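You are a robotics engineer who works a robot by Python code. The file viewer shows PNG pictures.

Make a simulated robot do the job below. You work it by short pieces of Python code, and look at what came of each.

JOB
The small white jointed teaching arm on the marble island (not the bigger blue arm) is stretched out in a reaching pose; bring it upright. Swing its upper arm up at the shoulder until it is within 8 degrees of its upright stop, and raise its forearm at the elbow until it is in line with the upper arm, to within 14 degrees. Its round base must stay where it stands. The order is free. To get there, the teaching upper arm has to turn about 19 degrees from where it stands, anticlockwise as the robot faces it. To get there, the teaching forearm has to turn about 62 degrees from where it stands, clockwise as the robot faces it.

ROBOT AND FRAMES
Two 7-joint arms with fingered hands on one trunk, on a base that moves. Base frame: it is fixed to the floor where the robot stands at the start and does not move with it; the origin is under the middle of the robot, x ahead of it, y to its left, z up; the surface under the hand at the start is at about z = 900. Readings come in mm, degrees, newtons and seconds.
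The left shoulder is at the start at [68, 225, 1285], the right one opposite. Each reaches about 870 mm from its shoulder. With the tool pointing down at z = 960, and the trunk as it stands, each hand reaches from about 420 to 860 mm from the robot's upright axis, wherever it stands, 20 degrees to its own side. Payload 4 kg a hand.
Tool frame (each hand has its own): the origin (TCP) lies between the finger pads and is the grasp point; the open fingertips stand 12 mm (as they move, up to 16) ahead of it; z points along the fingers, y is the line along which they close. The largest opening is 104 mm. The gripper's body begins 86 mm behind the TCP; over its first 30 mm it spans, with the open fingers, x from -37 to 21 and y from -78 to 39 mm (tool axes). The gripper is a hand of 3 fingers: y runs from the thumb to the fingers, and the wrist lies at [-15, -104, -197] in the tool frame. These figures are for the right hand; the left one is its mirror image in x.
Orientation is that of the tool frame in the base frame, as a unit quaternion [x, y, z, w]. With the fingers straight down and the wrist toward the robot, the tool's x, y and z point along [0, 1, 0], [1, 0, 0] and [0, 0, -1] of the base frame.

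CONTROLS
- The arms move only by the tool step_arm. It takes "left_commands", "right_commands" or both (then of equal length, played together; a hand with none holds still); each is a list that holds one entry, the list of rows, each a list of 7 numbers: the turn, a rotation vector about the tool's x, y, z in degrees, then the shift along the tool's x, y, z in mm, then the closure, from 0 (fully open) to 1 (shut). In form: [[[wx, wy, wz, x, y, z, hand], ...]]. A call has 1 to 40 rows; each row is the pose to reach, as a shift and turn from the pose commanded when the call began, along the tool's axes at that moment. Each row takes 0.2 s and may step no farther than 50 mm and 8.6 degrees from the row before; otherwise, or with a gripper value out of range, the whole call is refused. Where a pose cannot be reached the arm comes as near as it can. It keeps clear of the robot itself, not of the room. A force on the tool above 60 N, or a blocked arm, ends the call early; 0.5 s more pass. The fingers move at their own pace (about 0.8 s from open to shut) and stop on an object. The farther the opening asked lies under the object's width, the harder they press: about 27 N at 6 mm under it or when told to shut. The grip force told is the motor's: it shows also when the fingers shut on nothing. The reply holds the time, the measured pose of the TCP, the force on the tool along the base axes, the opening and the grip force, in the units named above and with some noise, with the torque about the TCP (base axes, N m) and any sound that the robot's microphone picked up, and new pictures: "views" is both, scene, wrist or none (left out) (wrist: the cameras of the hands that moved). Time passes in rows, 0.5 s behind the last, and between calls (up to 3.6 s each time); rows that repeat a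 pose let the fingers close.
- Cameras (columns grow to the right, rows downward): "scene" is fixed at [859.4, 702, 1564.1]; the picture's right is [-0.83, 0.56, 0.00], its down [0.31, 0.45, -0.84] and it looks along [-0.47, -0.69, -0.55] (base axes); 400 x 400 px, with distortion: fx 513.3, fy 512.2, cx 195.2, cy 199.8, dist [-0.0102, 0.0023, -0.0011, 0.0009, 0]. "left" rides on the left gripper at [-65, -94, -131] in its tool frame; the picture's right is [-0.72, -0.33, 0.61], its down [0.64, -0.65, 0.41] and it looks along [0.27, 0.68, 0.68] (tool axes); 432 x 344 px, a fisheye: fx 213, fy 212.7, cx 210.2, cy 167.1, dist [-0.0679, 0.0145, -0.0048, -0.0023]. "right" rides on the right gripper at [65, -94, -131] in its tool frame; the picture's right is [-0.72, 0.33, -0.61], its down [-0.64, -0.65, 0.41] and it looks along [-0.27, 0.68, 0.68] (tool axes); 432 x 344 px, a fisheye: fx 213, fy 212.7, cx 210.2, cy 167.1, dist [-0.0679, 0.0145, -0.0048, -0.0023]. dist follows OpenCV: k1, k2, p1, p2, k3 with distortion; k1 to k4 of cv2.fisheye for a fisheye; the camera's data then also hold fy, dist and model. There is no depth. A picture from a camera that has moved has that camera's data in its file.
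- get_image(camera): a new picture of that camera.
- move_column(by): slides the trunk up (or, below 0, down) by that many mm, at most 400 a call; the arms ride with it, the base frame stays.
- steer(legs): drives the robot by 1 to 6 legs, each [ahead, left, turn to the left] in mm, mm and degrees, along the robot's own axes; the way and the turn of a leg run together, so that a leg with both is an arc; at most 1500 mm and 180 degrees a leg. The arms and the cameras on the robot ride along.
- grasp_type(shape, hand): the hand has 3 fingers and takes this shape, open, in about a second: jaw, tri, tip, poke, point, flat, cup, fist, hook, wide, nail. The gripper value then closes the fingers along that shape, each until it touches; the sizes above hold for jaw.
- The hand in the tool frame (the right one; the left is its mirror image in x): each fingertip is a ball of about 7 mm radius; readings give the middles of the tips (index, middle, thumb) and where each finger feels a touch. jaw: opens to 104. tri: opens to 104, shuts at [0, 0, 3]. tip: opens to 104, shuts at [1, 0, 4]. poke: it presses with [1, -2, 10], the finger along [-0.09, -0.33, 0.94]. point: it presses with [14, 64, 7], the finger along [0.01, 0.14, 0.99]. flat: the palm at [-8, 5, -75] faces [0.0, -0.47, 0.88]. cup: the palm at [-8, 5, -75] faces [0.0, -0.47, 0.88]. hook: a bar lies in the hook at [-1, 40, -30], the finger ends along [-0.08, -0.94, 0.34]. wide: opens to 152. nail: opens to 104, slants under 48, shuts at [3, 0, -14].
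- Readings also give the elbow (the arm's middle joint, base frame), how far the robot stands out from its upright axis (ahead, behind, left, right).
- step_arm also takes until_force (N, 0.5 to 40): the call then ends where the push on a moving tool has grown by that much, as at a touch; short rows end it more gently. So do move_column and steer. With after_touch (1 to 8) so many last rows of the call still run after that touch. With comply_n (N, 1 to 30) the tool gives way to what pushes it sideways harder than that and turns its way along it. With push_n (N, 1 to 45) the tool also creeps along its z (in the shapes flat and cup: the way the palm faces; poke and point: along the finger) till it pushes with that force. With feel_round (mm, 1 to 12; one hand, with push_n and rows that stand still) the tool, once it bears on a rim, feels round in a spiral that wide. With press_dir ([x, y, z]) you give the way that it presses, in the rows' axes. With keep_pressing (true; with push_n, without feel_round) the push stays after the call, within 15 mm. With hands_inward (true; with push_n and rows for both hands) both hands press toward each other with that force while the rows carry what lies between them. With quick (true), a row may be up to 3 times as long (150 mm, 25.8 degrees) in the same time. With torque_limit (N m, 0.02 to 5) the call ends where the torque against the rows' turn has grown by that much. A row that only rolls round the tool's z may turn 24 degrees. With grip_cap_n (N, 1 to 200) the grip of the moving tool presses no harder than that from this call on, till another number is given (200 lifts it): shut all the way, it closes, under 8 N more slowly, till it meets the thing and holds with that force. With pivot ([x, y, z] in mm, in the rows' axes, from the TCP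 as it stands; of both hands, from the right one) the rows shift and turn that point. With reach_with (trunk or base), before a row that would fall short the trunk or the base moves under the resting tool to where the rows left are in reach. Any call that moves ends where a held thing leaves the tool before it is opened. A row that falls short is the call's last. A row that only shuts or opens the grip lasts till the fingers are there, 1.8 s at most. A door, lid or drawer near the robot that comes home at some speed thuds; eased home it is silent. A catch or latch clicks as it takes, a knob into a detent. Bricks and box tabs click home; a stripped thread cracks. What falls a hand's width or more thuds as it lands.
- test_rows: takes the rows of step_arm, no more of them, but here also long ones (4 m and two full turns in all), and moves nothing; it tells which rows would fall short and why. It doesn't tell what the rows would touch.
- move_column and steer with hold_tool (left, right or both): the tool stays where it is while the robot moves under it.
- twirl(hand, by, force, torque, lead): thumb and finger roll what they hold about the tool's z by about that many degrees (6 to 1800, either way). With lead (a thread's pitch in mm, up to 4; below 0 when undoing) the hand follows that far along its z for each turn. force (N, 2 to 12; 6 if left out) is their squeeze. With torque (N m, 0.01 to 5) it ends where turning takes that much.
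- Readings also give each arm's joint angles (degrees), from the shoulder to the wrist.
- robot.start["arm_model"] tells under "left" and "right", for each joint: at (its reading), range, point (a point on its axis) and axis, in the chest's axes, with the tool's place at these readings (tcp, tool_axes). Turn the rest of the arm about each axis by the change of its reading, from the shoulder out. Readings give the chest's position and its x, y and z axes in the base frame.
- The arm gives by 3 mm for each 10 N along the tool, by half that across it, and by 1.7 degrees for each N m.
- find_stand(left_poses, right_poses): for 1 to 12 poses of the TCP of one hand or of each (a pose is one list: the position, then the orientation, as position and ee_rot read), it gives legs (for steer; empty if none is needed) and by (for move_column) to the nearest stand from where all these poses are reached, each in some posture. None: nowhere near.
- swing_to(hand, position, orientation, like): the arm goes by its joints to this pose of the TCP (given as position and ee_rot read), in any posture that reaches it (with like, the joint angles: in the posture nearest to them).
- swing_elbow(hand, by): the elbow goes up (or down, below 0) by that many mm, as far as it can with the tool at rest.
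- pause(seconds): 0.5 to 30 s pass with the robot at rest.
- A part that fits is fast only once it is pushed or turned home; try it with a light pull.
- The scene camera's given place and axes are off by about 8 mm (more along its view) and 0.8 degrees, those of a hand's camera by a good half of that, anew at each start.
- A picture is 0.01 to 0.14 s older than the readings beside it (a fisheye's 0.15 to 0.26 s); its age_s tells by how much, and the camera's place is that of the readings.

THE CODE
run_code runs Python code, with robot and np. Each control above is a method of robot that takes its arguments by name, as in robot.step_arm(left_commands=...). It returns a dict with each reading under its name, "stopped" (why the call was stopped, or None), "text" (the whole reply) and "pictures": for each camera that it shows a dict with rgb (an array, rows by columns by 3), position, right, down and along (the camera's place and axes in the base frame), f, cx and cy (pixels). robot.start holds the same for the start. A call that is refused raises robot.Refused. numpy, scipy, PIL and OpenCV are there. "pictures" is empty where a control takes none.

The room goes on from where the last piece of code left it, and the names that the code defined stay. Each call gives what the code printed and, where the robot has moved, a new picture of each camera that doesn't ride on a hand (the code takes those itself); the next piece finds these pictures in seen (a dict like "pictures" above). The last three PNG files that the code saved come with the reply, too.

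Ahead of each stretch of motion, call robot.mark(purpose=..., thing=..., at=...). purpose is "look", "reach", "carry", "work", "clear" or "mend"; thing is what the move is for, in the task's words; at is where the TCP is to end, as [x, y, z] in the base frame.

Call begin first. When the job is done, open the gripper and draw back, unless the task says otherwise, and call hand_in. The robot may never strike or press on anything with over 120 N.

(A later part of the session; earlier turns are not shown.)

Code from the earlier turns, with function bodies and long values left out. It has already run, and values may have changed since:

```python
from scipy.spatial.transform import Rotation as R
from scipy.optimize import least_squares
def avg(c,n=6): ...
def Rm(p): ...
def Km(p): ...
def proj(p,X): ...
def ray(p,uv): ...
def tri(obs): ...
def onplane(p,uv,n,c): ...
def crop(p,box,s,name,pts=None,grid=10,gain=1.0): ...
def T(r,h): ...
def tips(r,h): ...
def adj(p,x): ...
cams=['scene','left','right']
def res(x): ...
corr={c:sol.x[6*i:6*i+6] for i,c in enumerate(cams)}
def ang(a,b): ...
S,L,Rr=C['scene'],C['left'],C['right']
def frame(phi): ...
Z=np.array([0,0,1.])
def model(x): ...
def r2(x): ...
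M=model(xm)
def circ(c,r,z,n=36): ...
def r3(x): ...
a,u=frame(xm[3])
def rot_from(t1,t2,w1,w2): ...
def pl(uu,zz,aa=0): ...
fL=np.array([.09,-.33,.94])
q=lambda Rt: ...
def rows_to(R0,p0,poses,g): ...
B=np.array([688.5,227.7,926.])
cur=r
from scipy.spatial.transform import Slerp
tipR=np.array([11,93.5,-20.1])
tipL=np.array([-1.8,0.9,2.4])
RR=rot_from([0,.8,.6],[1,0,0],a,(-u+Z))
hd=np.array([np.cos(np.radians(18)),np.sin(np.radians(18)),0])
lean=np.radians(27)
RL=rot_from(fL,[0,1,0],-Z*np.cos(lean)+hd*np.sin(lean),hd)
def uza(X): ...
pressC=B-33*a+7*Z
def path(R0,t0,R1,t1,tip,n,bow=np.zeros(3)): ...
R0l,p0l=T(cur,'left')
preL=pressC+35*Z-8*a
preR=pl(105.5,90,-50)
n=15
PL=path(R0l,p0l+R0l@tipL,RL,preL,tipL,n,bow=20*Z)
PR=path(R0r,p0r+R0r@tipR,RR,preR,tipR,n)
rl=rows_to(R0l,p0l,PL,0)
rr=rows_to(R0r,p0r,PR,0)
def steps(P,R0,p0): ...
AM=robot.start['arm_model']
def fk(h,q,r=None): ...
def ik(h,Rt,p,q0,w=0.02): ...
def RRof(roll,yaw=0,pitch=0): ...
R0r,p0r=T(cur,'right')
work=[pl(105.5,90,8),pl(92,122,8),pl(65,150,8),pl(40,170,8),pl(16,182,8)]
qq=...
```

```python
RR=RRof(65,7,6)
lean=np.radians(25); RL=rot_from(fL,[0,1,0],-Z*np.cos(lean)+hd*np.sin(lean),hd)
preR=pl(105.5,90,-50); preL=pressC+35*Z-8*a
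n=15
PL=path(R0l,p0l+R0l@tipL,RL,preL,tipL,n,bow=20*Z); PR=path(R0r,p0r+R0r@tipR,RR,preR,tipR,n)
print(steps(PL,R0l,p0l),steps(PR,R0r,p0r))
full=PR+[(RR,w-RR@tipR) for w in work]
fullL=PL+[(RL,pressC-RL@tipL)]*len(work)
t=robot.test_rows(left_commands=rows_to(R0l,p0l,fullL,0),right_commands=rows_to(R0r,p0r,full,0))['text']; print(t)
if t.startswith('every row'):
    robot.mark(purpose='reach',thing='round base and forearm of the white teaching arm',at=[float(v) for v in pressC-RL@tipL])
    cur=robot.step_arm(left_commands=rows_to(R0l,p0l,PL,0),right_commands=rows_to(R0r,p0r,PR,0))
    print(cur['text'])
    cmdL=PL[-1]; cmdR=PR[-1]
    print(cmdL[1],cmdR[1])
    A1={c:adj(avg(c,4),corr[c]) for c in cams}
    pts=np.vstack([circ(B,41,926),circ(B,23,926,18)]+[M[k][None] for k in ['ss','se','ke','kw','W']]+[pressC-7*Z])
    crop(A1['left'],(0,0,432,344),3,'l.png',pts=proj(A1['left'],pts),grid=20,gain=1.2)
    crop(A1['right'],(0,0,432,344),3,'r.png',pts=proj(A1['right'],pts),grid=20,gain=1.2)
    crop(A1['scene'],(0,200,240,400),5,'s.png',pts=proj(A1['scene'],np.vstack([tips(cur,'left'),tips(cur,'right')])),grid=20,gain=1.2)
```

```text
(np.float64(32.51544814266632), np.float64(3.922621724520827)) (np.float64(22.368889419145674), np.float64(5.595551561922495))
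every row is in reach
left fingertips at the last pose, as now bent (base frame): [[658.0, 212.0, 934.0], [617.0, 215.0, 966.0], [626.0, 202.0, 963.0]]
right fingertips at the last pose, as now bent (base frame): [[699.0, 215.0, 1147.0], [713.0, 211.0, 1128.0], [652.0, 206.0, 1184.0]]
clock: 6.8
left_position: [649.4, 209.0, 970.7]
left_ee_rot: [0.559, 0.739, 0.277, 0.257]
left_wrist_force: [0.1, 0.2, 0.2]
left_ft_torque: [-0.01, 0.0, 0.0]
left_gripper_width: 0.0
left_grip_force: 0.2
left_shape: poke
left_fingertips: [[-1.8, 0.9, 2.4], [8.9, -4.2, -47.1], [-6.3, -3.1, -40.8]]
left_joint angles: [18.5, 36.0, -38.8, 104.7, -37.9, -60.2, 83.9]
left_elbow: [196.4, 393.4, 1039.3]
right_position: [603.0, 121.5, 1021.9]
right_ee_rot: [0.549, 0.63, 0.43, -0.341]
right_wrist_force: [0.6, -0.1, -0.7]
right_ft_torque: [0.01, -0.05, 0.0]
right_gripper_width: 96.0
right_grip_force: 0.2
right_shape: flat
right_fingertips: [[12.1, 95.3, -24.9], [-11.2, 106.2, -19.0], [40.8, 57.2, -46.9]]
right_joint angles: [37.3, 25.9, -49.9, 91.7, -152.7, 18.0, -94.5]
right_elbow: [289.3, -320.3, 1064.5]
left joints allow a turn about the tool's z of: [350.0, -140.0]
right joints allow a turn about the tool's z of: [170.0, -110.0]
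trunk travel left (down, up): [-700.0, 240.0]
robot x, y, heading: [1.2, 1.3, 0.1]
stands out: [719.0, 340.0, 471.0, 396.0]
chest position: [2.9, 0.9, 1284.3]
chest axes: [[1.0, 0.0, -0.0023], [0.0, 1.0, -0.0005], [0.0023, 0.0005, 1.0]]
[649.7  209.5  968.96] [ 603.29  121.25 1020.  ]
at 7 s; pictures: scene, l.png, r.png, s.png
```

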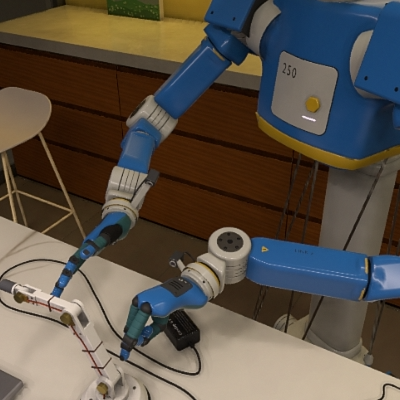

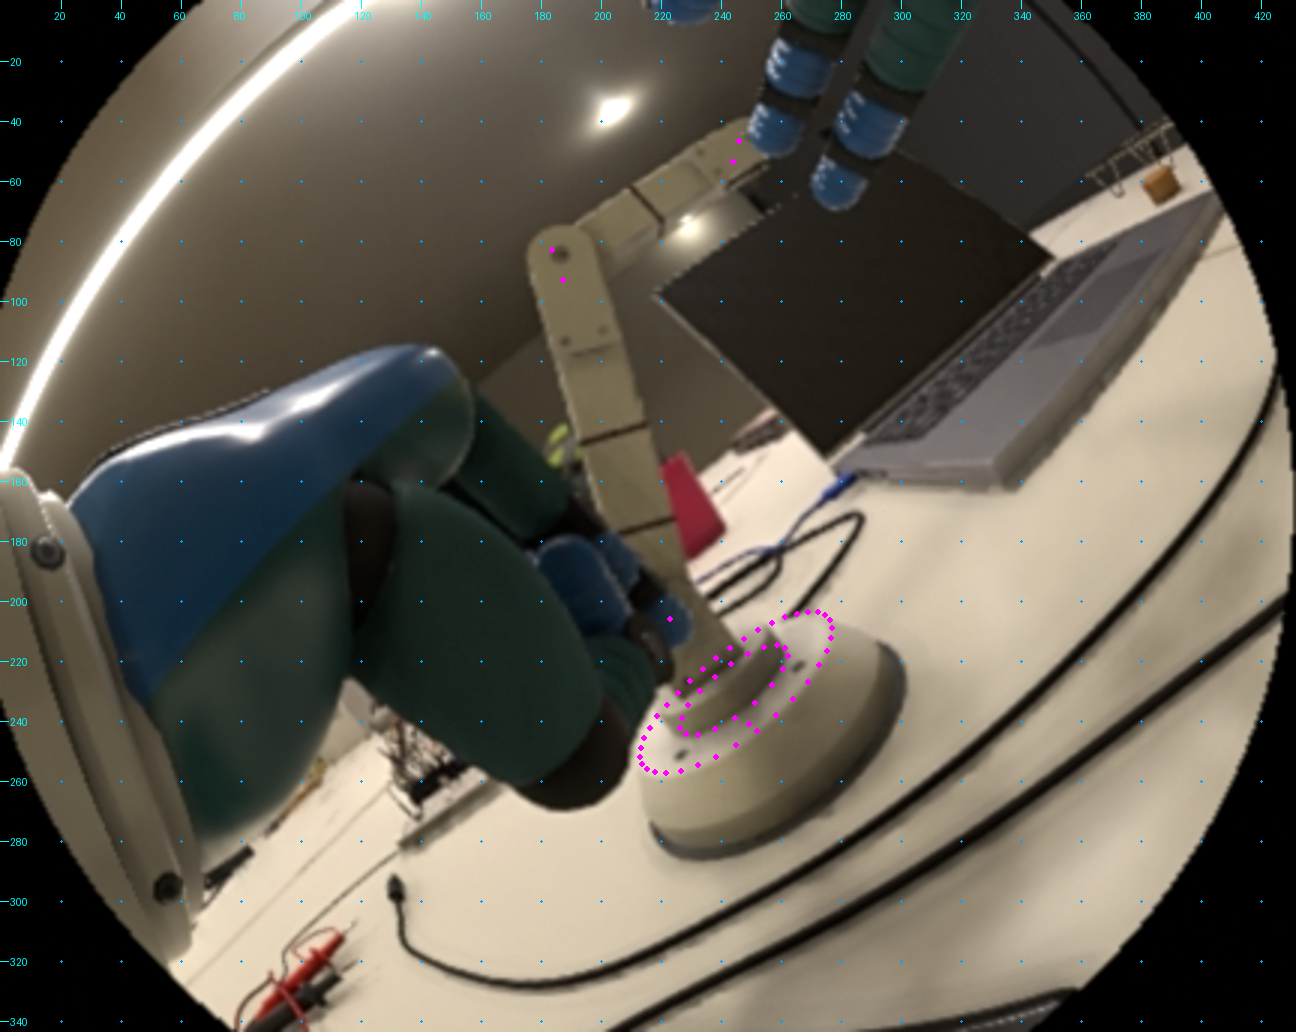

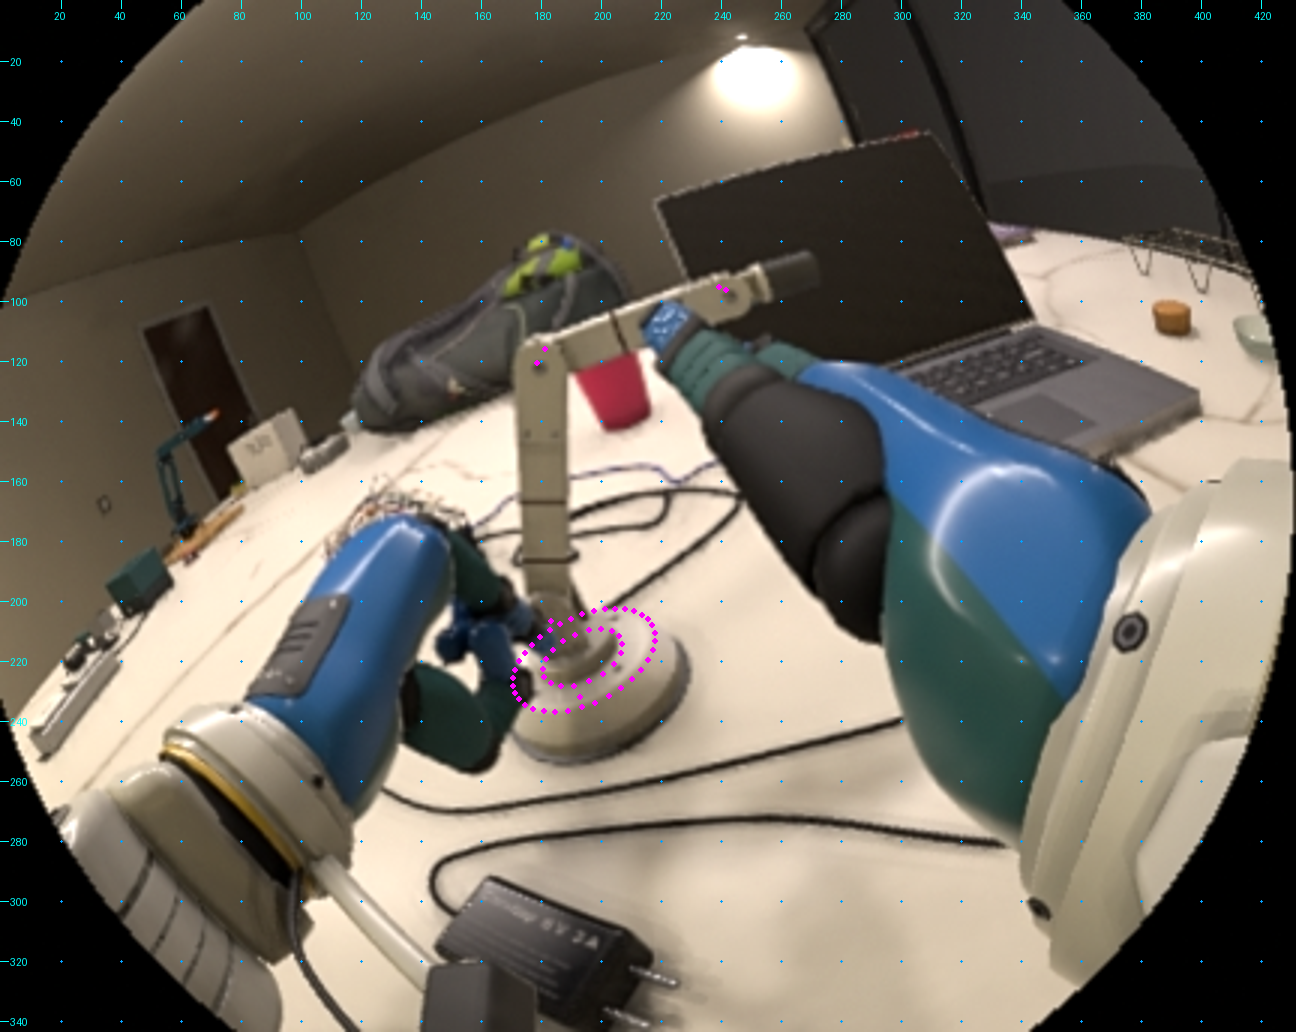

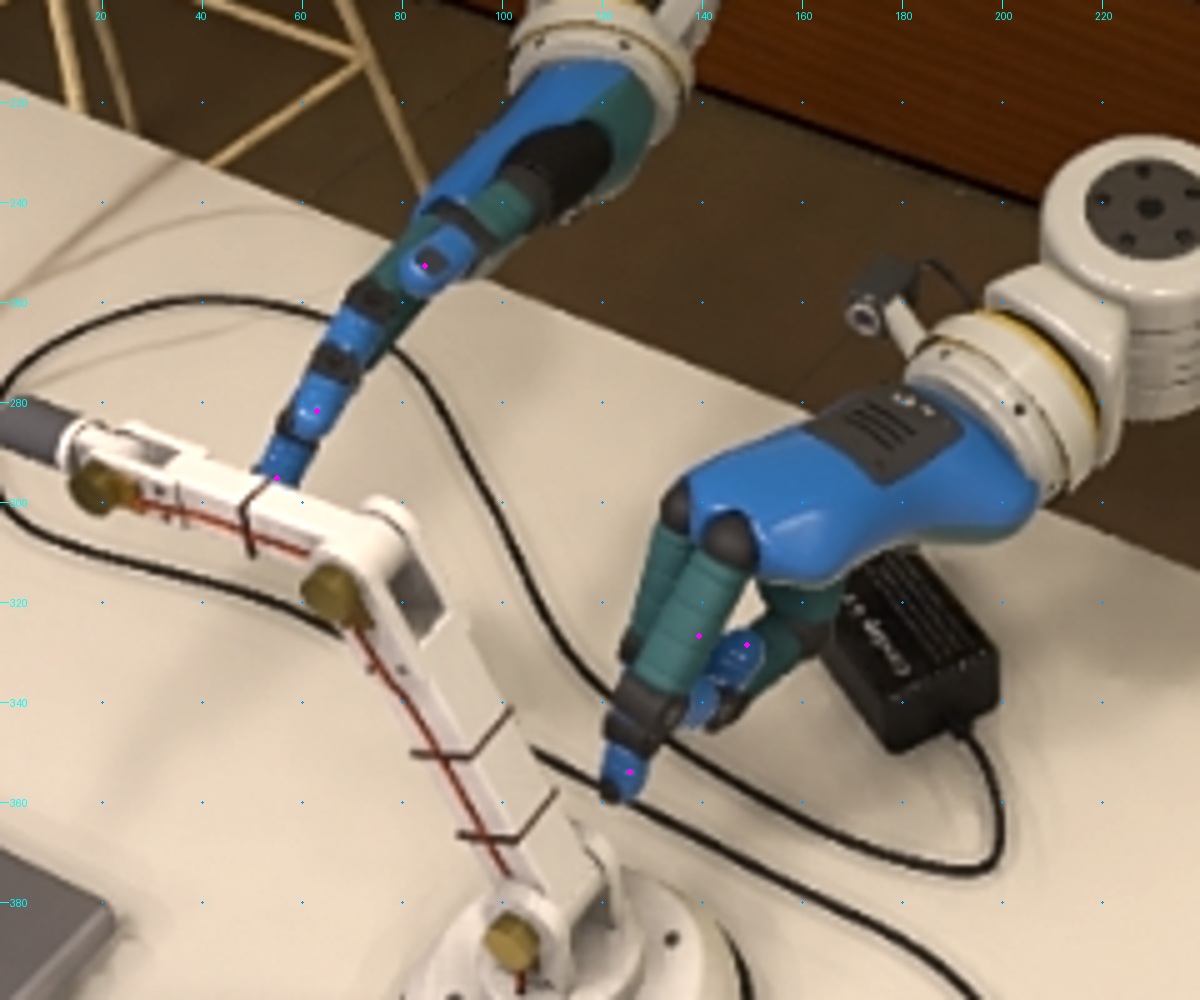

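```python
L1_,R1_,S1=A1['left'],A1['right'],A1['scene']
print('thumb mcp',tri([(L1_,(188,252)),(R1_,(157,248)),(S1,(160.5,326))]))
print('thumb ip',tri([(L1_,(214,219)),(R1_,(170,228)),(S1,(144,341))]))
print('mid pip',tri([(R1_,(165,199)),(S1,(131,342.5))]))
print('left cam body',tri([(R1_,(159,338)),(S1,(176,257))]),L1_['position'])
print('elbow screw',tri([(L1_,(186,84)),(R1_,(179,121.5)),(Rr,(95.5,103.5))]),M['se'])
print('screw1',tri([(L1_,(226,251)),(S1,(133.7,387.3))]),'screw2',tri([(L1_,(265,221)),(R1_,(205.5,214.5)),(Rr,(74,145))]))
crop(R1_,(160,70,290,230),7,'r.png',gain=1.1)
crop(L1_,(165,25,310,295),4,'l.png',gain=1.5)
```

```text
thumb mcp (array([584.43, 194.66, 974.89]), [array([-1. , -1.8]), array([-0.3,  1.2]), array([-0.5,  0.3])])
thumb ip (array([620.64, 200.6 , 971.87]), [array([-4.7,  3.3]), array([0.7, 0.9]), array([-2.3, -0.6])])
mid pip (array([646.36, 215.48, 997.32]), [array([-0.9,  0.7]), array([-1. , -0.1])])
left cam body (array([ 494.82,  101.85, 1009.4 ]), [array([-1.3,  0.7]), array([-0.5,  0.2])]) [ 514.04  111.96 1004.2 ]
elbow screw (array([ 697.99,  182.42, 1076.68]), [array([-0.6,  0. ]), array([ 0.9, -0.1]), array([-0.3, -0. ])]) [ 696.35  182.39 1078.49]
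screw1 (array([657.09, 237.02, 927.59]), [array([ 0.8, -1.1]), array([0.8, 0.2])]) screw2 (array([679.14, 196.06, 933.26]), [array([-2. , -4.9]), array([0.3, 5.5]), array([ 0.7, -1.4])])
at 7 s; pictures: r.png, l.png
```

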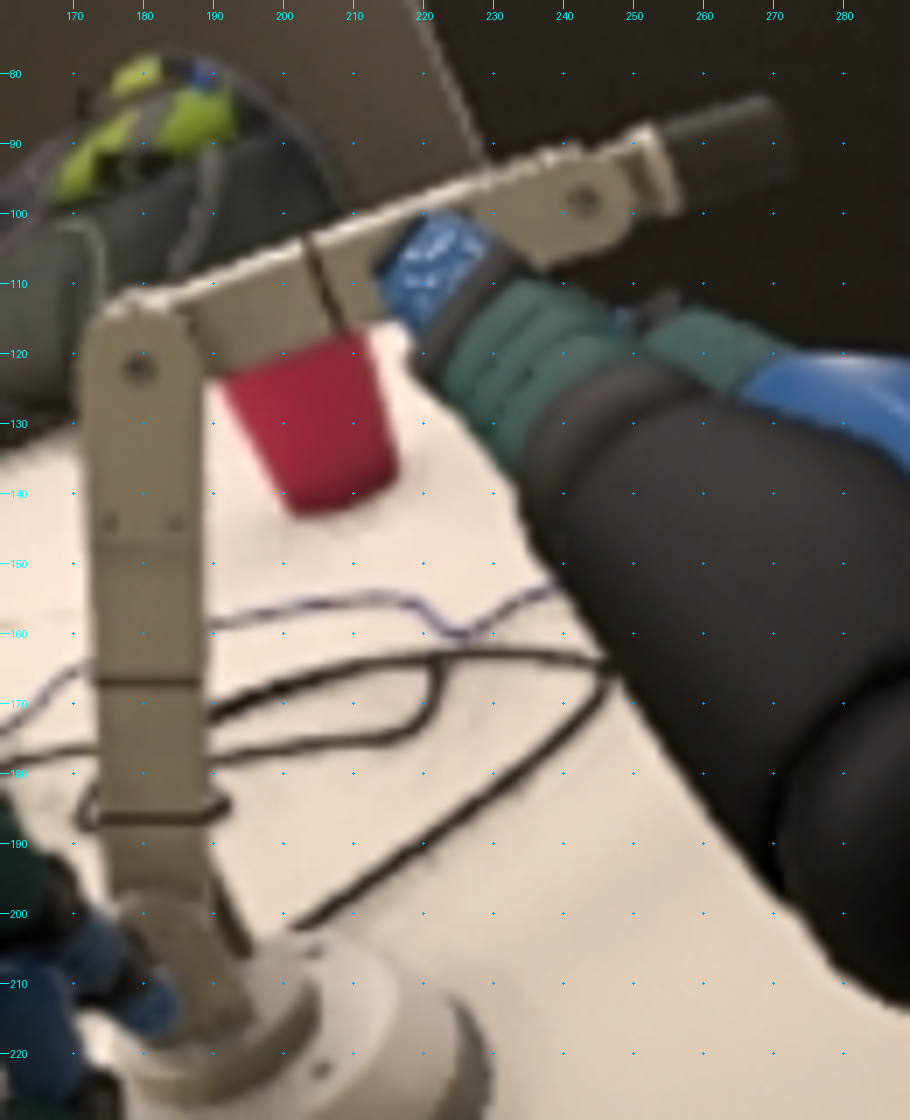

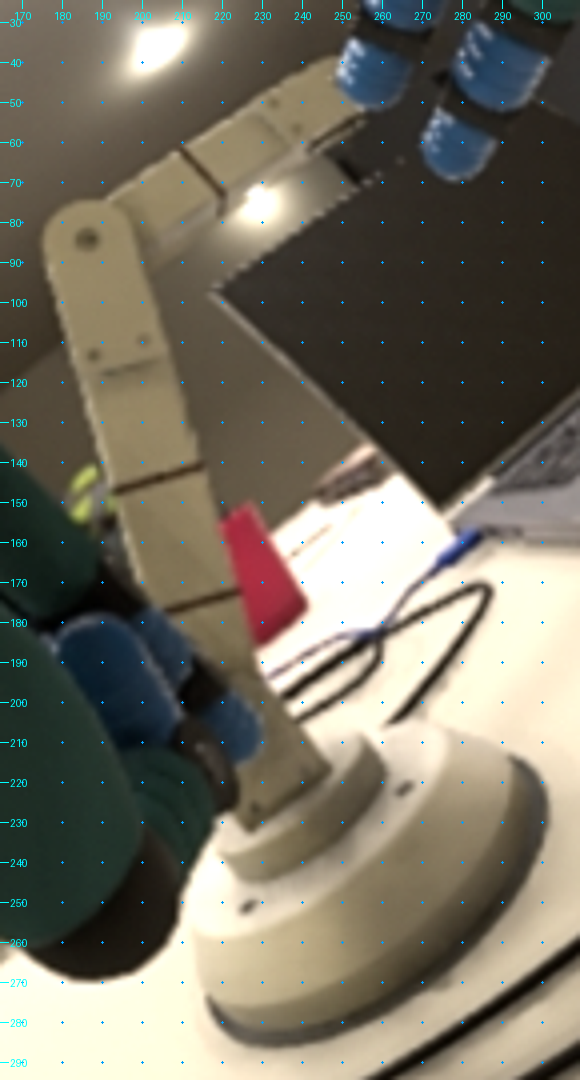

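```python
print('screw2',tri([(L1_,(265.3,221.5)),(R1_,(205.3,222.3)),(Rr,(74,145))]))
def onarm(p,uv,aa): return uza(onplane(p,uv,a,a@M['Sh']+aa))[0]
for nm,uv,aa in [('elbow',(179.3,122.2),-12),('wrist',(243,98),-10),('fore bot',(191,123.5),-8),('fore bot',(211,116.5),-8),('fore top',(203.8,104.3),-8),('tip top',(269,83),0),('tip bot',(273,95),0),('ua l',(173,167),-10),('ua r',(188.5,167),-10),('ua l',(173.8,186.5),-10),('ua r',(189.3,186.5),-10),('fork bot',(238,108),-10)]:
    print(nm,onarm(R1_,uv,aa))
for nm,uv,aa in [('elbow',(186.2,84),-12),('tie top',(209.5,62),-8),('tie bot',(221,72.5),-8)]:
    print(nm,onarm(L1_,uv,aa))
tipR=np.array(cur['right_fingertips'][0]); print(uza(tips(cur,'right')),uza(tips(cur,'left')))
```

```text
screw2 (array([677.39, 196.78, 928.86]), [array([-0.7, -0.7]), array([0.7, 0.6]), array([-0.2, -0.2])])
elbow [ 43.38 112.61 -12.  ]
wrist [126.32 113.59 -10.  ]
fore bot [ 55.53 104.99  -8.  ]
fore bot [ 81.66 104.43  -8.  ]
fore top [ 78.86 121.93  -8.  ]
tip top [167.08 120.83  -0.  ]
tip bot [167.36 104.03   0.  ]
ua l [ 11.41  59.87 -10.  ]
ua r [ 30.7   52.37 -10.  ]
ua l [ -0.03  32.49 -10.  ]
ua r [ 20.21  24.79 -10.  ]
fork bot [116.36 103.66 -10.  ]
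elbow [ 44.77 112.37 -12.  ]
tie top [ 78.68 119.09  -8.  ]
tie bot [ 79.98 102.27  -8.  ]
[[109.52  95.16 -50.99]
 [119.71  73.62 -39.65]
 [ 97.61 123.42 -93.64]] [[  0.19   6.23 -39.52]
 [-21.67  37.32 -73.38]
 [ -5.45  34.64 -72.13]]
at 7 s; pictures: none, as the robot has not moved
```

```python
B=np.array([688.0,227.3,928.])
pressC=B-33.5*a+7*Z
tL0=cmdL[1]+RL@tipL; tR0=cmdR[1]+RR@tipR
print(uza(tL0),uza(tR0))
tL1=pressC+2*Z-1*hd; tR1=pl(105,87,6)
n=6
PL=path(RL,tL0,RL,tL1,tipL,n,bow=1.5*a); PR=path(RR,tR0,RR,tR1,tipR,n,bow=-2.0*Z)
robot.mark(purpose='reach',thing='round base and forearm of the white teaching arm',at=[float(v) for v in PL[-1][1]])
cur=robot.step_arm(left_commands=rows_to(*cmdL,PL,0),right_commands=rows_to(*cmdR,PR,0))
cmdL=PL[-1]; cmdR=PR[-1]
def brief(r):
    print('t',r['clock'],'stopped',r['stopped'])
    for h in ['left','right']:
        F_=np.array(r[h+'_wrist_force']); print(h,'tip uza',uza(tips(r,h))[0],'F uza',np.array([F_@u,F_[2],F_@a]),'tq',r[h+'_ft_torque'])
    for l in r['text'].split('\n'):
        if any(k in l for k in ['touch','sound','heard','push','short','mean']): print('  ',l)
brief(cur)
if cur['stopped'] is None and np.linalg.norm(cur['right_wrist_force'])<2.5:
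    pd=-Z*np.cos(np.radians(12))+hd*np.sin(np.radians(12))
    robot.mark(purpose='work',thing='hold down the round base of the white teaching arm',at=[float(v) for v in pressC-RL@tipL])
    cur=robot.step_arm(left_commands=[[[0,0,0,0,0,0,0]]*7],push_n=22,press_dir=[float(v) for v in RL.T@pd],keep_pressing=True)
    print(cur['text']); brief(cur)
A2={c:adj(avg(c,3),corr[c]) for c in cams}
pts=np.vstack([circ(B,41,928),circ(B,23,928,18)])
crop(A2['left'],(130,0,330,280),4,'l.png',pts=proj(A2['left'],pts),grid=20,gain=1.3)
crop(A2['right'],(80,50,300,300),4,'r.png',pts=proj(A2['right'],pts),grid=20,gain=1.1)
crop(A2['scene'],(0,240,220,400),5,'s.png',grid=20,gain=1.2)
```

```text
[[ -0.11   4.49 -39.02]] [[109.61  93.2  -50.62]]
t 8.5 stopped None
left tip uza [ -1.73 -24.77 -34.85] F uza [ 0.22  0.8  -0.01] tq [0.01, 0.0, 0.02]
right tip uza [104.62  89.16   5.27] F uza [ 0.18 -0.2   0.13] tq [0.0, -0.03, 0.01]
clock: 10.5
left_position: [653.6, 213.4, 932.6]
left_ee_rot: [0.558, 0.734, 0.285, 0.263]
left_wrist_force: [-6.8, -1.2, 19.2]
left_mean force: [-3.81, -0.23, 13.16]
left_still pressing with: 22
left_ft_torque: [0.01, -0.1, 0.03]
left_gripper_width: 0.0
left_grip_force: 0.1
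left_shape: poke
left_fingertips: [[-1.4, 4.4, 4.1], [8.9, -4.2, -47.1], [-6.3, -3.1, -40.8]]
left_touch: [[-1.2, 1.5, 7.1], -, -]
left_joint angles: [17.8, 33.7, -40.3, 96.3, -45.4, -55.3, 91.5]
left_elbow: [198.0, 374.9, 1032.3]
right_position: [646.6, 150.7, 1018.6]
right_ee_rot: [0.549, 0.631, 0.432, -0.339]
right_wrist_force: [-0.2, 0.2, -0.2]
right_mean force: [-0.04, 0.15, 0.12]
right_ft_torque: [-0.03, -0.02, -0.03]
right_gripper_width: 96.0
right_grip_force: 0.1
right_shape: flat
right_fingertips: [[12.1, 95.3, -24.9], [-11.2, 106.2, -19.0], [40.8, 57.2, -46.9]]
right_joint angles: [46.0, 20.2, -53.2, 76.1, -144.3, 12.0, -99.5]
right_elbow: [329.6, -282.3, 1085.9]
left joints allow a turn about the tool's z of: [350.0, -160.0]
trunk travel left (down, up): [-700.0, 240.0]
robot x, y, heading: [1.1, 1.3, 0.1]
stands out: [763.0, 340.0, 459.0, 357.0]
chest position: [-2.5, -0.3, 1284.4]
chest axes: [[1.0, 0.0, 0.0024], [0.0, 1.0, 0.0006], [-0.0024, -0.0006, 1.0]]
t 10.5 stopped None
left tip uza [ -1.24 -30.55 -30.05] F uza [-2.17 19.2  -6.56] tq [0.01, -0.1, 0.03]
right tip uza [104.53  92.36   0.96] F uza [-0.27 -0.2  -0.08] tq [-0.03, -0.02, -0.03]
   left_mean force: [-3.81, -0.23, 13.16]
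   left_touch: [[-1.2, 1.5, 7.1], -, -]
   right_mean force: [-0.04, 0.15, 0.12]
at 10 s; pictures: scene, l.png, r.png, s.png
```

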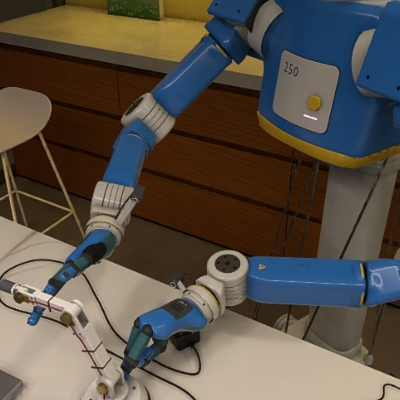

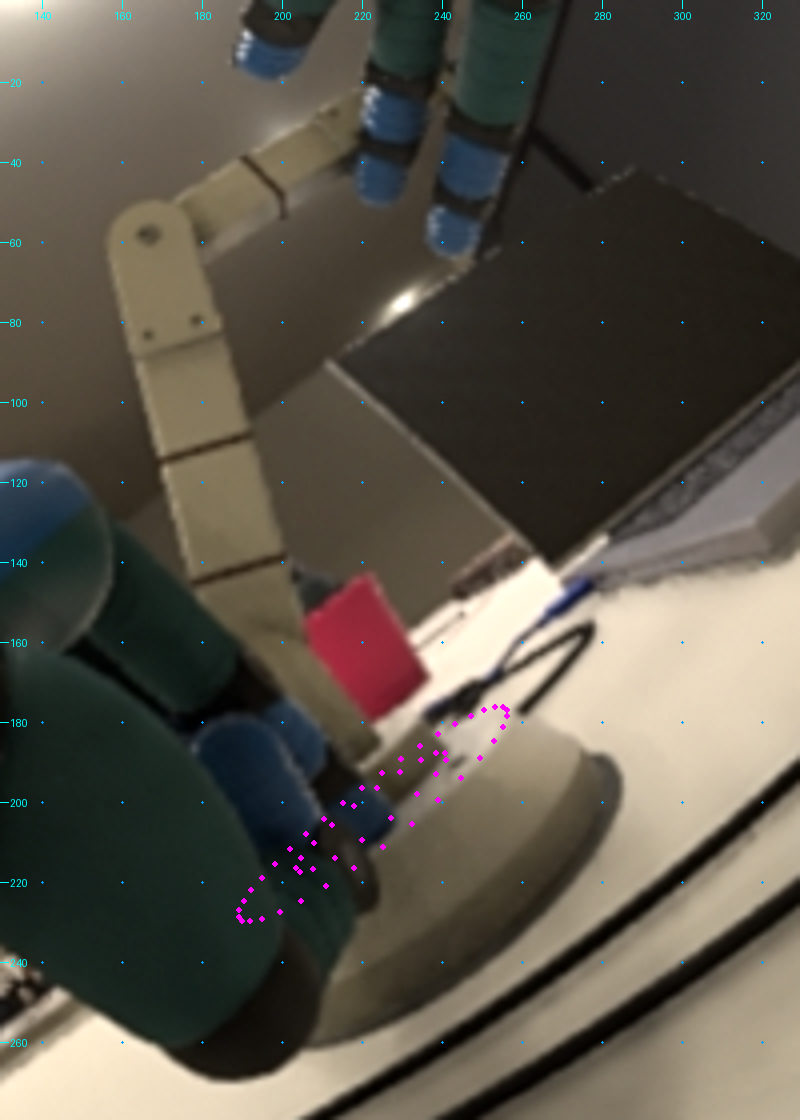

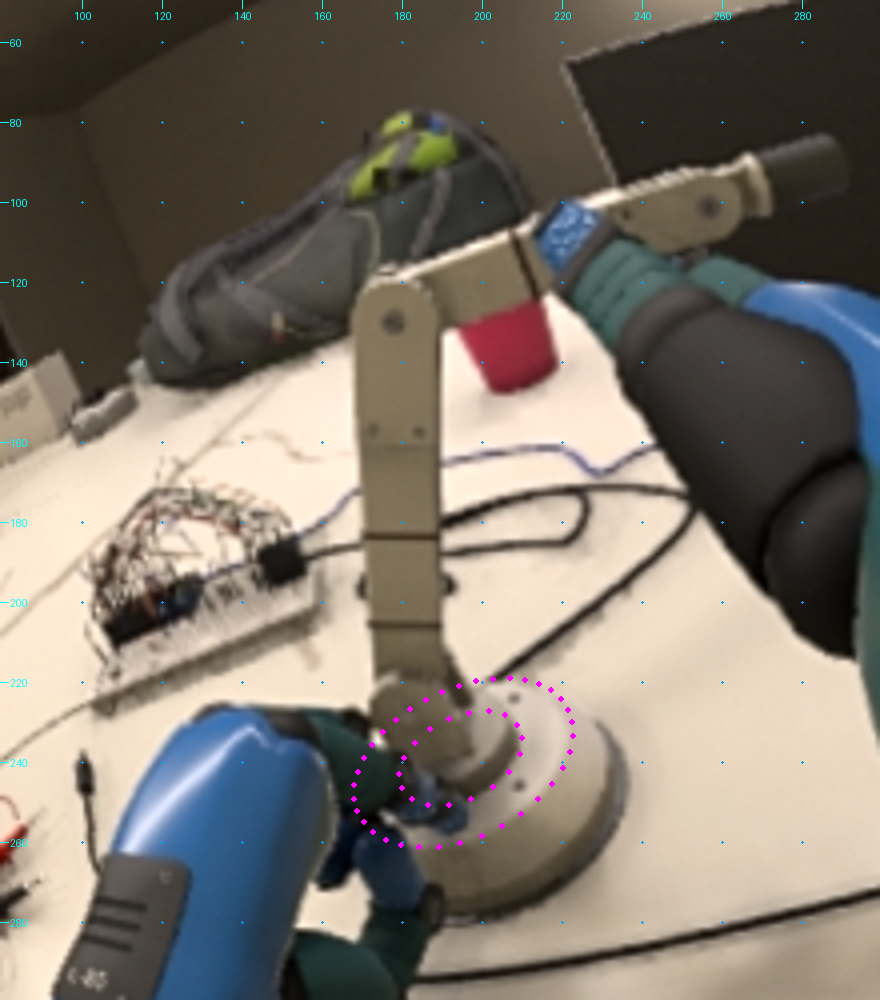

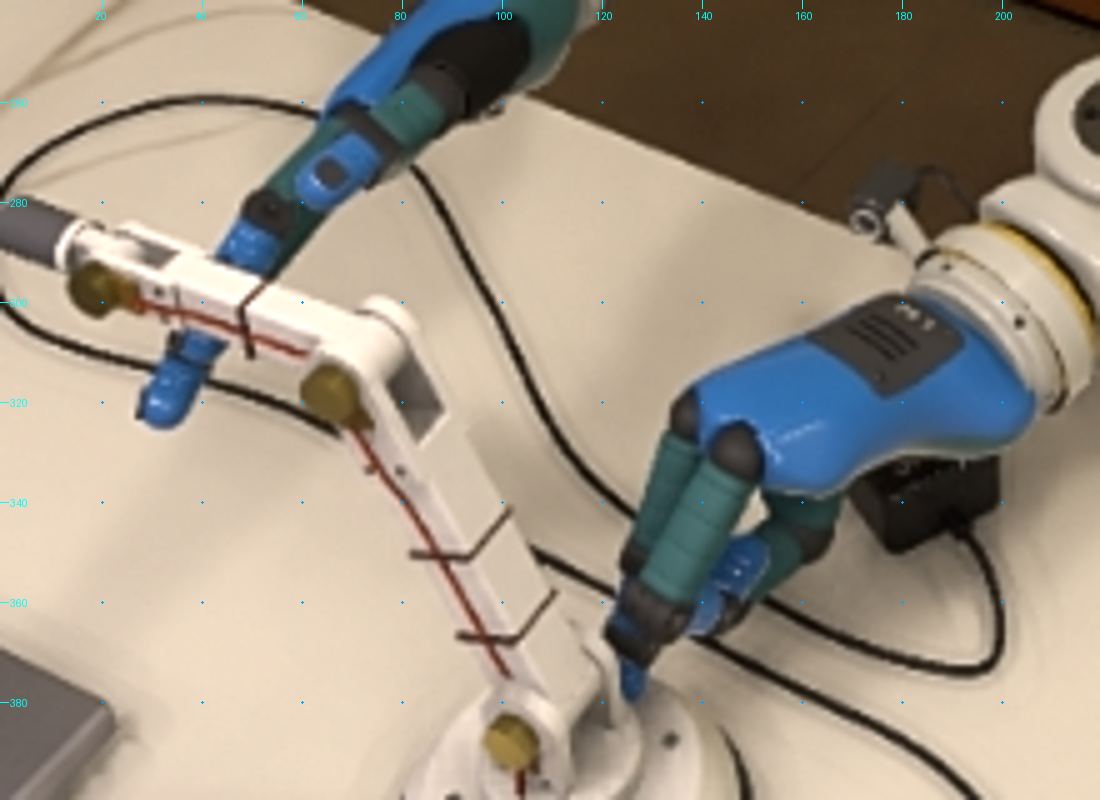

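```python
SH=np.array([-1.,0.]); LL=121.
def fpos(q1,q2,d=55,h=16.2):
    q1,q2=np.radians([q1,q2]); E=SH+LL*np.array([np.sin(q1),np.cos(q1)])
    return E+d*np.array([np.sin(q2),np.cos(q2)])+h*np.array([np.cos(q2),-np.sin(q2)])
def nom(s): return fpos(21.8+(2-21.8)*s,90+(5-90)*s)
print([nom(s) for s in np.linspace(0,1,6)])
off=uza(cmdR[1]+RR@tipR)[0]-uza(tips(cur,'right'))[0]; print('cmd-meas',off)
def goR(pts,**kw):
    global cmdR,cur
    P_=[(RR,pl(*(np.array(p)+off))-RR@tipR) for p in pts]
    cur=robot.step_arm(right_commands=rows_to(*cmdR,P_,0),**kw)
    cmdR=P_[-1] if cur['stopped'] is None else None
    brief(cur)
pts=[(102,93.5,3.5),(100,96,5)]+[(*nom(s),5) for s in np.linspace(0.03,0.33,9)]
robot.mark(purpose='work',thing='raise the forearm and upper arm of the white teaching arm',at=[float(v) for v in pl(*nom(1),5)-RR@tipR])
goR(pts,until_force=8)
print(cur['text'])
def look():
    global A3
    A3={c:adj(avg(c,3),corr[c]) for c in cams}
    pts=np.vstack([circ(B,41,928),circ(B,23,928,18)])
    crop(A3['left'],(80,0,300,280),4,'l.png',pts=proj(A3['left'],pts),grid=20,gain=1.3)
    crop(A3['right'],(120,30,320,344),4,'r.png',pts=proj(A3['right'],pts),grid=20,gain=1.1)
    crop(A3['scene'],(0,190,220,400),5,'s.png',grid=20,gain=1.1)
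look()
```

```text
[array([98.94, 96.15]), array([ 93.4 , 115.77]), array([ 82.68, 134.79]), array([ 67.05, 151.74]), array([ 47.19, 165.27]), array([ 24.15, 174.31])]
cmd-meas [ 0.47 -5.36  5.04]
t 13.9 stopped None
left tip uza [ -0.75 -29.85 -33.54] F uza [-2.79 22.4  -0.54] tq [0.0, -0.07, -0.01]
right tip uza [ 88.12 124.95  10.91] F uza [ 0.28  0.3  -1.17] tq [0.02, 0.02, 0.02]
   left_touch: [[-2.5, -2.1, 5.8], -, -]
clock: 13.9
left_position: [655.4, 213.4, 934.9]
left_ee_rot: [0.557, 0.734, 0.285, 0.264]
left_wrist_force: [-1.8, 2.2, 22.4]
left_still pressing with: 22
left_ft_torque: [0.0, -0.07, -0.01]
left_gripper_width: 0.0
left_grip_force: 0.2
left_shape: poke
left_fingertips: [[-2.2, -0.3, 1.7], [8.9, -4.2, -47.1], [-6.3, -3.1, -40.8]]
left_touch: [[-2.5, -2.1, 5.8], -, -]
left_joint angles: [18.0, 33.7, -40.1, 96.2, -45.2, -55.1, 91.4]
left_elbow: [195.9, 380.7, 1032.9]
right_position: [646.2, 168.3, 1052.1]
right_ee_rot: [0.548, 0.63, 0.432, -0.34]
right_wrist_force: [-0.9, -0.8, 0.3]
right_ft_torque: [0.02, 0.02, 0.02]
right_gripper_width: 0.0
right_grip_force: 0.0
right_shape: flat
right_fingertips: [[11.8, 96.5, -23.1], [-11.2, 106.2, -19.0], [40.8, 57.2, -46.9]]
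right_joint angles: [47.0, 18.4, -50.1, 78.9, -146.2, 17.6, -98.5]
right_elbow: [334.1, -266.2, 1091.7]
right joints allow a turn about the tool's z of: [130.0, -70.0]
trunk travel left (down, up): [-700.0, 240.0]
robot x, y, heading: [1.2, 1.3, 0.1]
stands out: [762.0, 340.0, 460.0, 346.0]
chest position: [-2.3, 1.0, 1284.8]
chest axes: [[1.0, 0.0, 0.0019], [0.0, 1.0, 0.0003], [-0.0019, -0.0003, 1.0]]
at 14 s; pictures: scene, l.png, r.png, s.png
```

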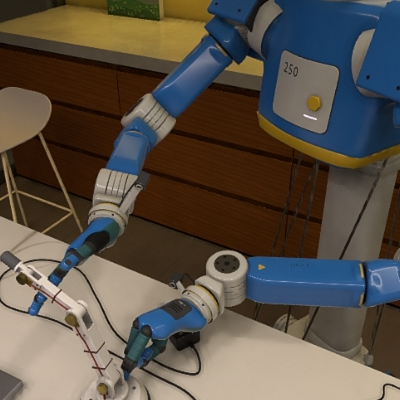

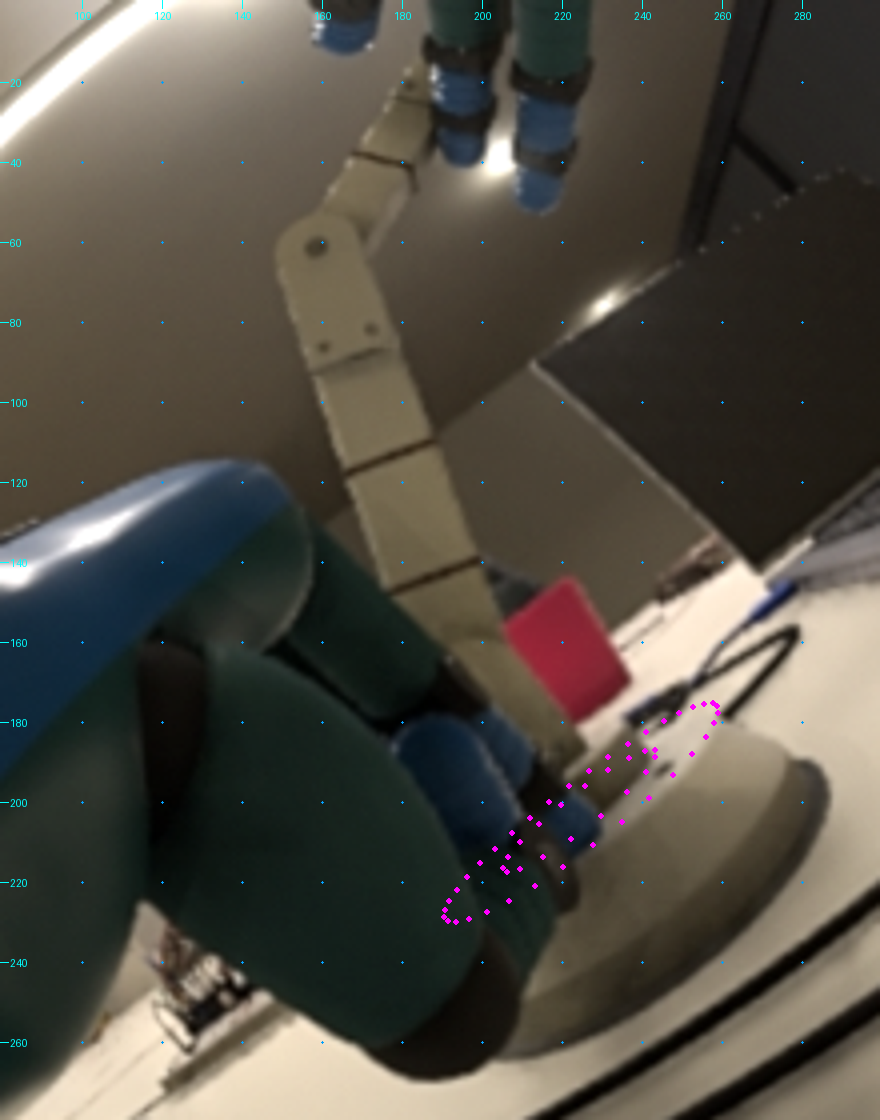

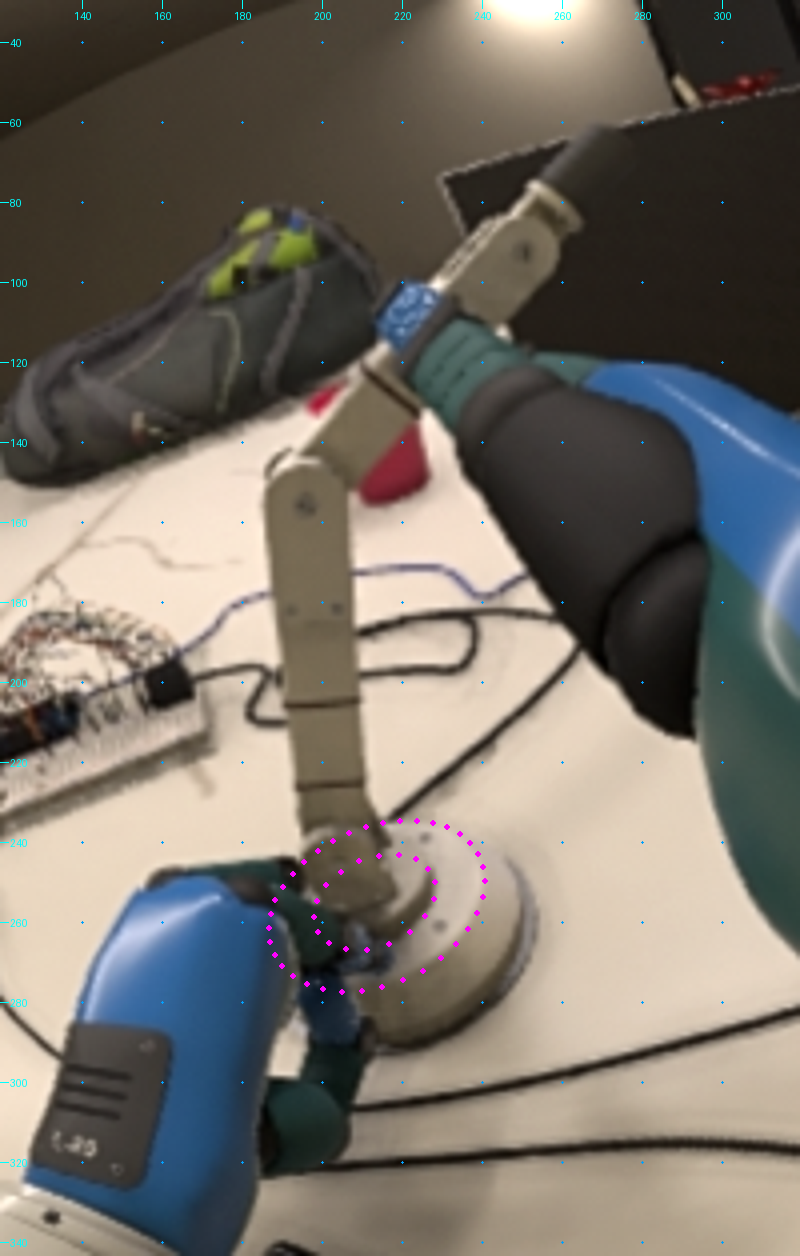

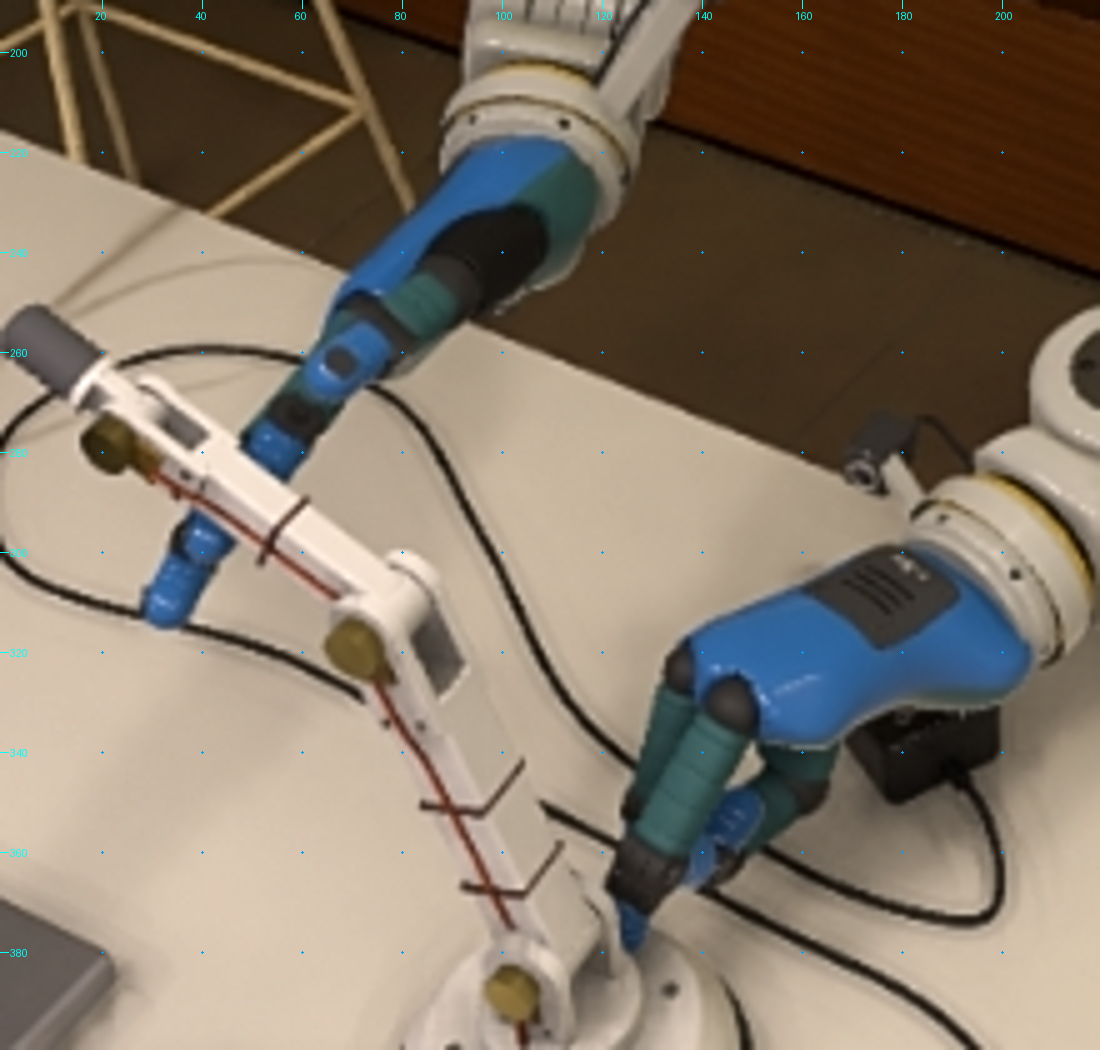

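```python
def angs(E,W):
    q1=np.degrees(np.arctan2(*(E[:2]-SH))); q2=np.degrees(np.arctan2(*(W[:2]-E[:2]))); return dict(E=E,W=W,q1=round(q1,1),q2=round(q2,1),bend=round(q2-q1,1),L1=round(np.linalg.norm(E[:2]-SH),1),L2=round(np.linalg.norm(W[:2]-E[:2]),1))
print(angs(onarm(A3['right'],(195.7,155.5),-12),onarm(A3['right'],(250,92.3),-10)))
print(angs(onarm(A3['scene'],(70,319.3),20.6),onarm(A3['scene'],(21,278.5),18.1)))
print(angs(onarm(S,(65.3,318),20.6),onarm(S,(18.7,297.3),18.1)))
print(uza(tri([(A3['right'],(195.7,155.5)),(A3['left'],(158.3,61.3))])[0]))
print('base screw',onplane(A3['scene'],(133.5,387.3),Z,928),onplane(S,(133.7,387.3),Z,928))
print('cmd',uza(cmdR[1]+RR@tipR),'meas',uza(tips(cur,'right')))
```

```text
{'E': array([ 36.98, 116.76, -12.  ]), 'W': array([106.58, 157.14, -10.  ]), 'q1': np.float64(18.0), 'q2': np.float64(59.9), 'bend': np.float64(41.9), 'L1': np.float64(122.8), 'L2': np.float64(80.5)}
{'E': array([ 34.86, 116.2 ,  20.6 ]), 'W': array([111.42, 154.45,  18.1 ]), 'q1': np.float64(17.1), 'q2': np.float64(63.5), 'bend': np.float64(46.3), 'L1': np.float64(121.6), 'L2': np.float64(85.6)}
{'E': array([ 42.82, 114.97,  20.6 ]), 'W': array([125.99, 114.9 ,  18.1 ]), 'q1': np.float64(20.9), 'q2': np.float64(90.0), 'bend': np.float64(69.2), 'L1': np.float64(123.0), 'L2': np.float64(83.2)}
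[[ 35.77 115.69  -8.41]]
base screw [658.28 236.08 928.  ] [658.04 236.25 928.  ]
cmd [[ 87.49 122.93  10.04]] meas [[ 88.12 124.95  10.91]
 [ 99.08 104.24  20.45]
 [ 76.92 153.77 -33.77]]
at 14 s; pictures: none, as the robot has not moved
```

```python
S0=pl(-1,0,0)
def mdl(x,k=(20.6,18.1,-11,-9.5)):
    phi,q1,q2,L1,L2=x; a_,u_=frame(phi)
    E=S0+L1*(u_*np.sin(np.radians(q1))+Z*np.cos(np.radians(q1))); W=E+L2*(u_*np.sin(np.radians(q2))+Z*np.cos(np.radians(q2)))
    return dict(ke=E+k[0]*a_,kw=W+k[1]*a_,se=E+k[2]*a_,sw=W+k[3]*a_)
def fit(obs,x0=(28,18,60,122,83)):
    def f(x):
        m=mdl(x); return np.r_[np.concatenate([proj(p,m[n])[0]-uv for p,n,uv in obs]),(x[3]-122)/1,(x[4]-83)/0.7,(x[0]-28)/15]
    s=least_squares(f,x0); print('phi,q1,q2,L1,L2',s.x,'bend',round(s.x[2]-s.x[1],1),'res',np.round(s.fun,1)); return s.x
fit([(S,'ke',(65.3,318)),(S,'kw',(18.7,297.3)),(R1_,'se',(179.3,122.2)),(R1_,'sw',(243,98)),(L1_,'se',(186.2,84))])
fit([(A2['scene'],'ke',(65.3,318)),(A2['scene'],'kw',(18.7,297.3)),(A2['right'],'se',(177.8,129.7)),(A2['right'],'sw',(256.7,101)),(A2['left'],'se',(166.8,58))])
fit([(A3['scene'],'ke',(70,319.3)),(A3['scene'],'kw',(21,278.5)),(A3['right'],'se',(195.7,155.5)),(A3['right'],'sw',(250,92.3)),(A3['left'],'se',(158.3,61.3))])
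crop(A3['scene'],(0,245,160,400),8,'s.png')
```

```text
phi,q1,q2,L1,L2 [ 27.79  21.79  89.5  121.62  82.82] bend 67.7 res [-0.5  0.5  0.2 -0.1  0.5 -0.5  0.5 -0.1 -0.9  0.2 -0.4 -0.3 -0. ]
phi,q1,q2,L1,L2 [ 27.68  22.02  89.91 121.74  82.64] bend 67.9 res [-0.7  0.4  0.2  0.1  0.4 -0.4  0.8 -0.3 -1.3  0.9 -0.3 -0.5 -0. ]
phi,q1,q2,L1,L2 [ 29.81  17.49  60.22 121.62  82.96] bend 42.7 res [-0.5  0.6  0.6  0.7 -0.7  0.4  0.4 -0.7  0.1 -1.1 -0.4 -0.1  0.1]
at 14 s; pictures: s.png
```

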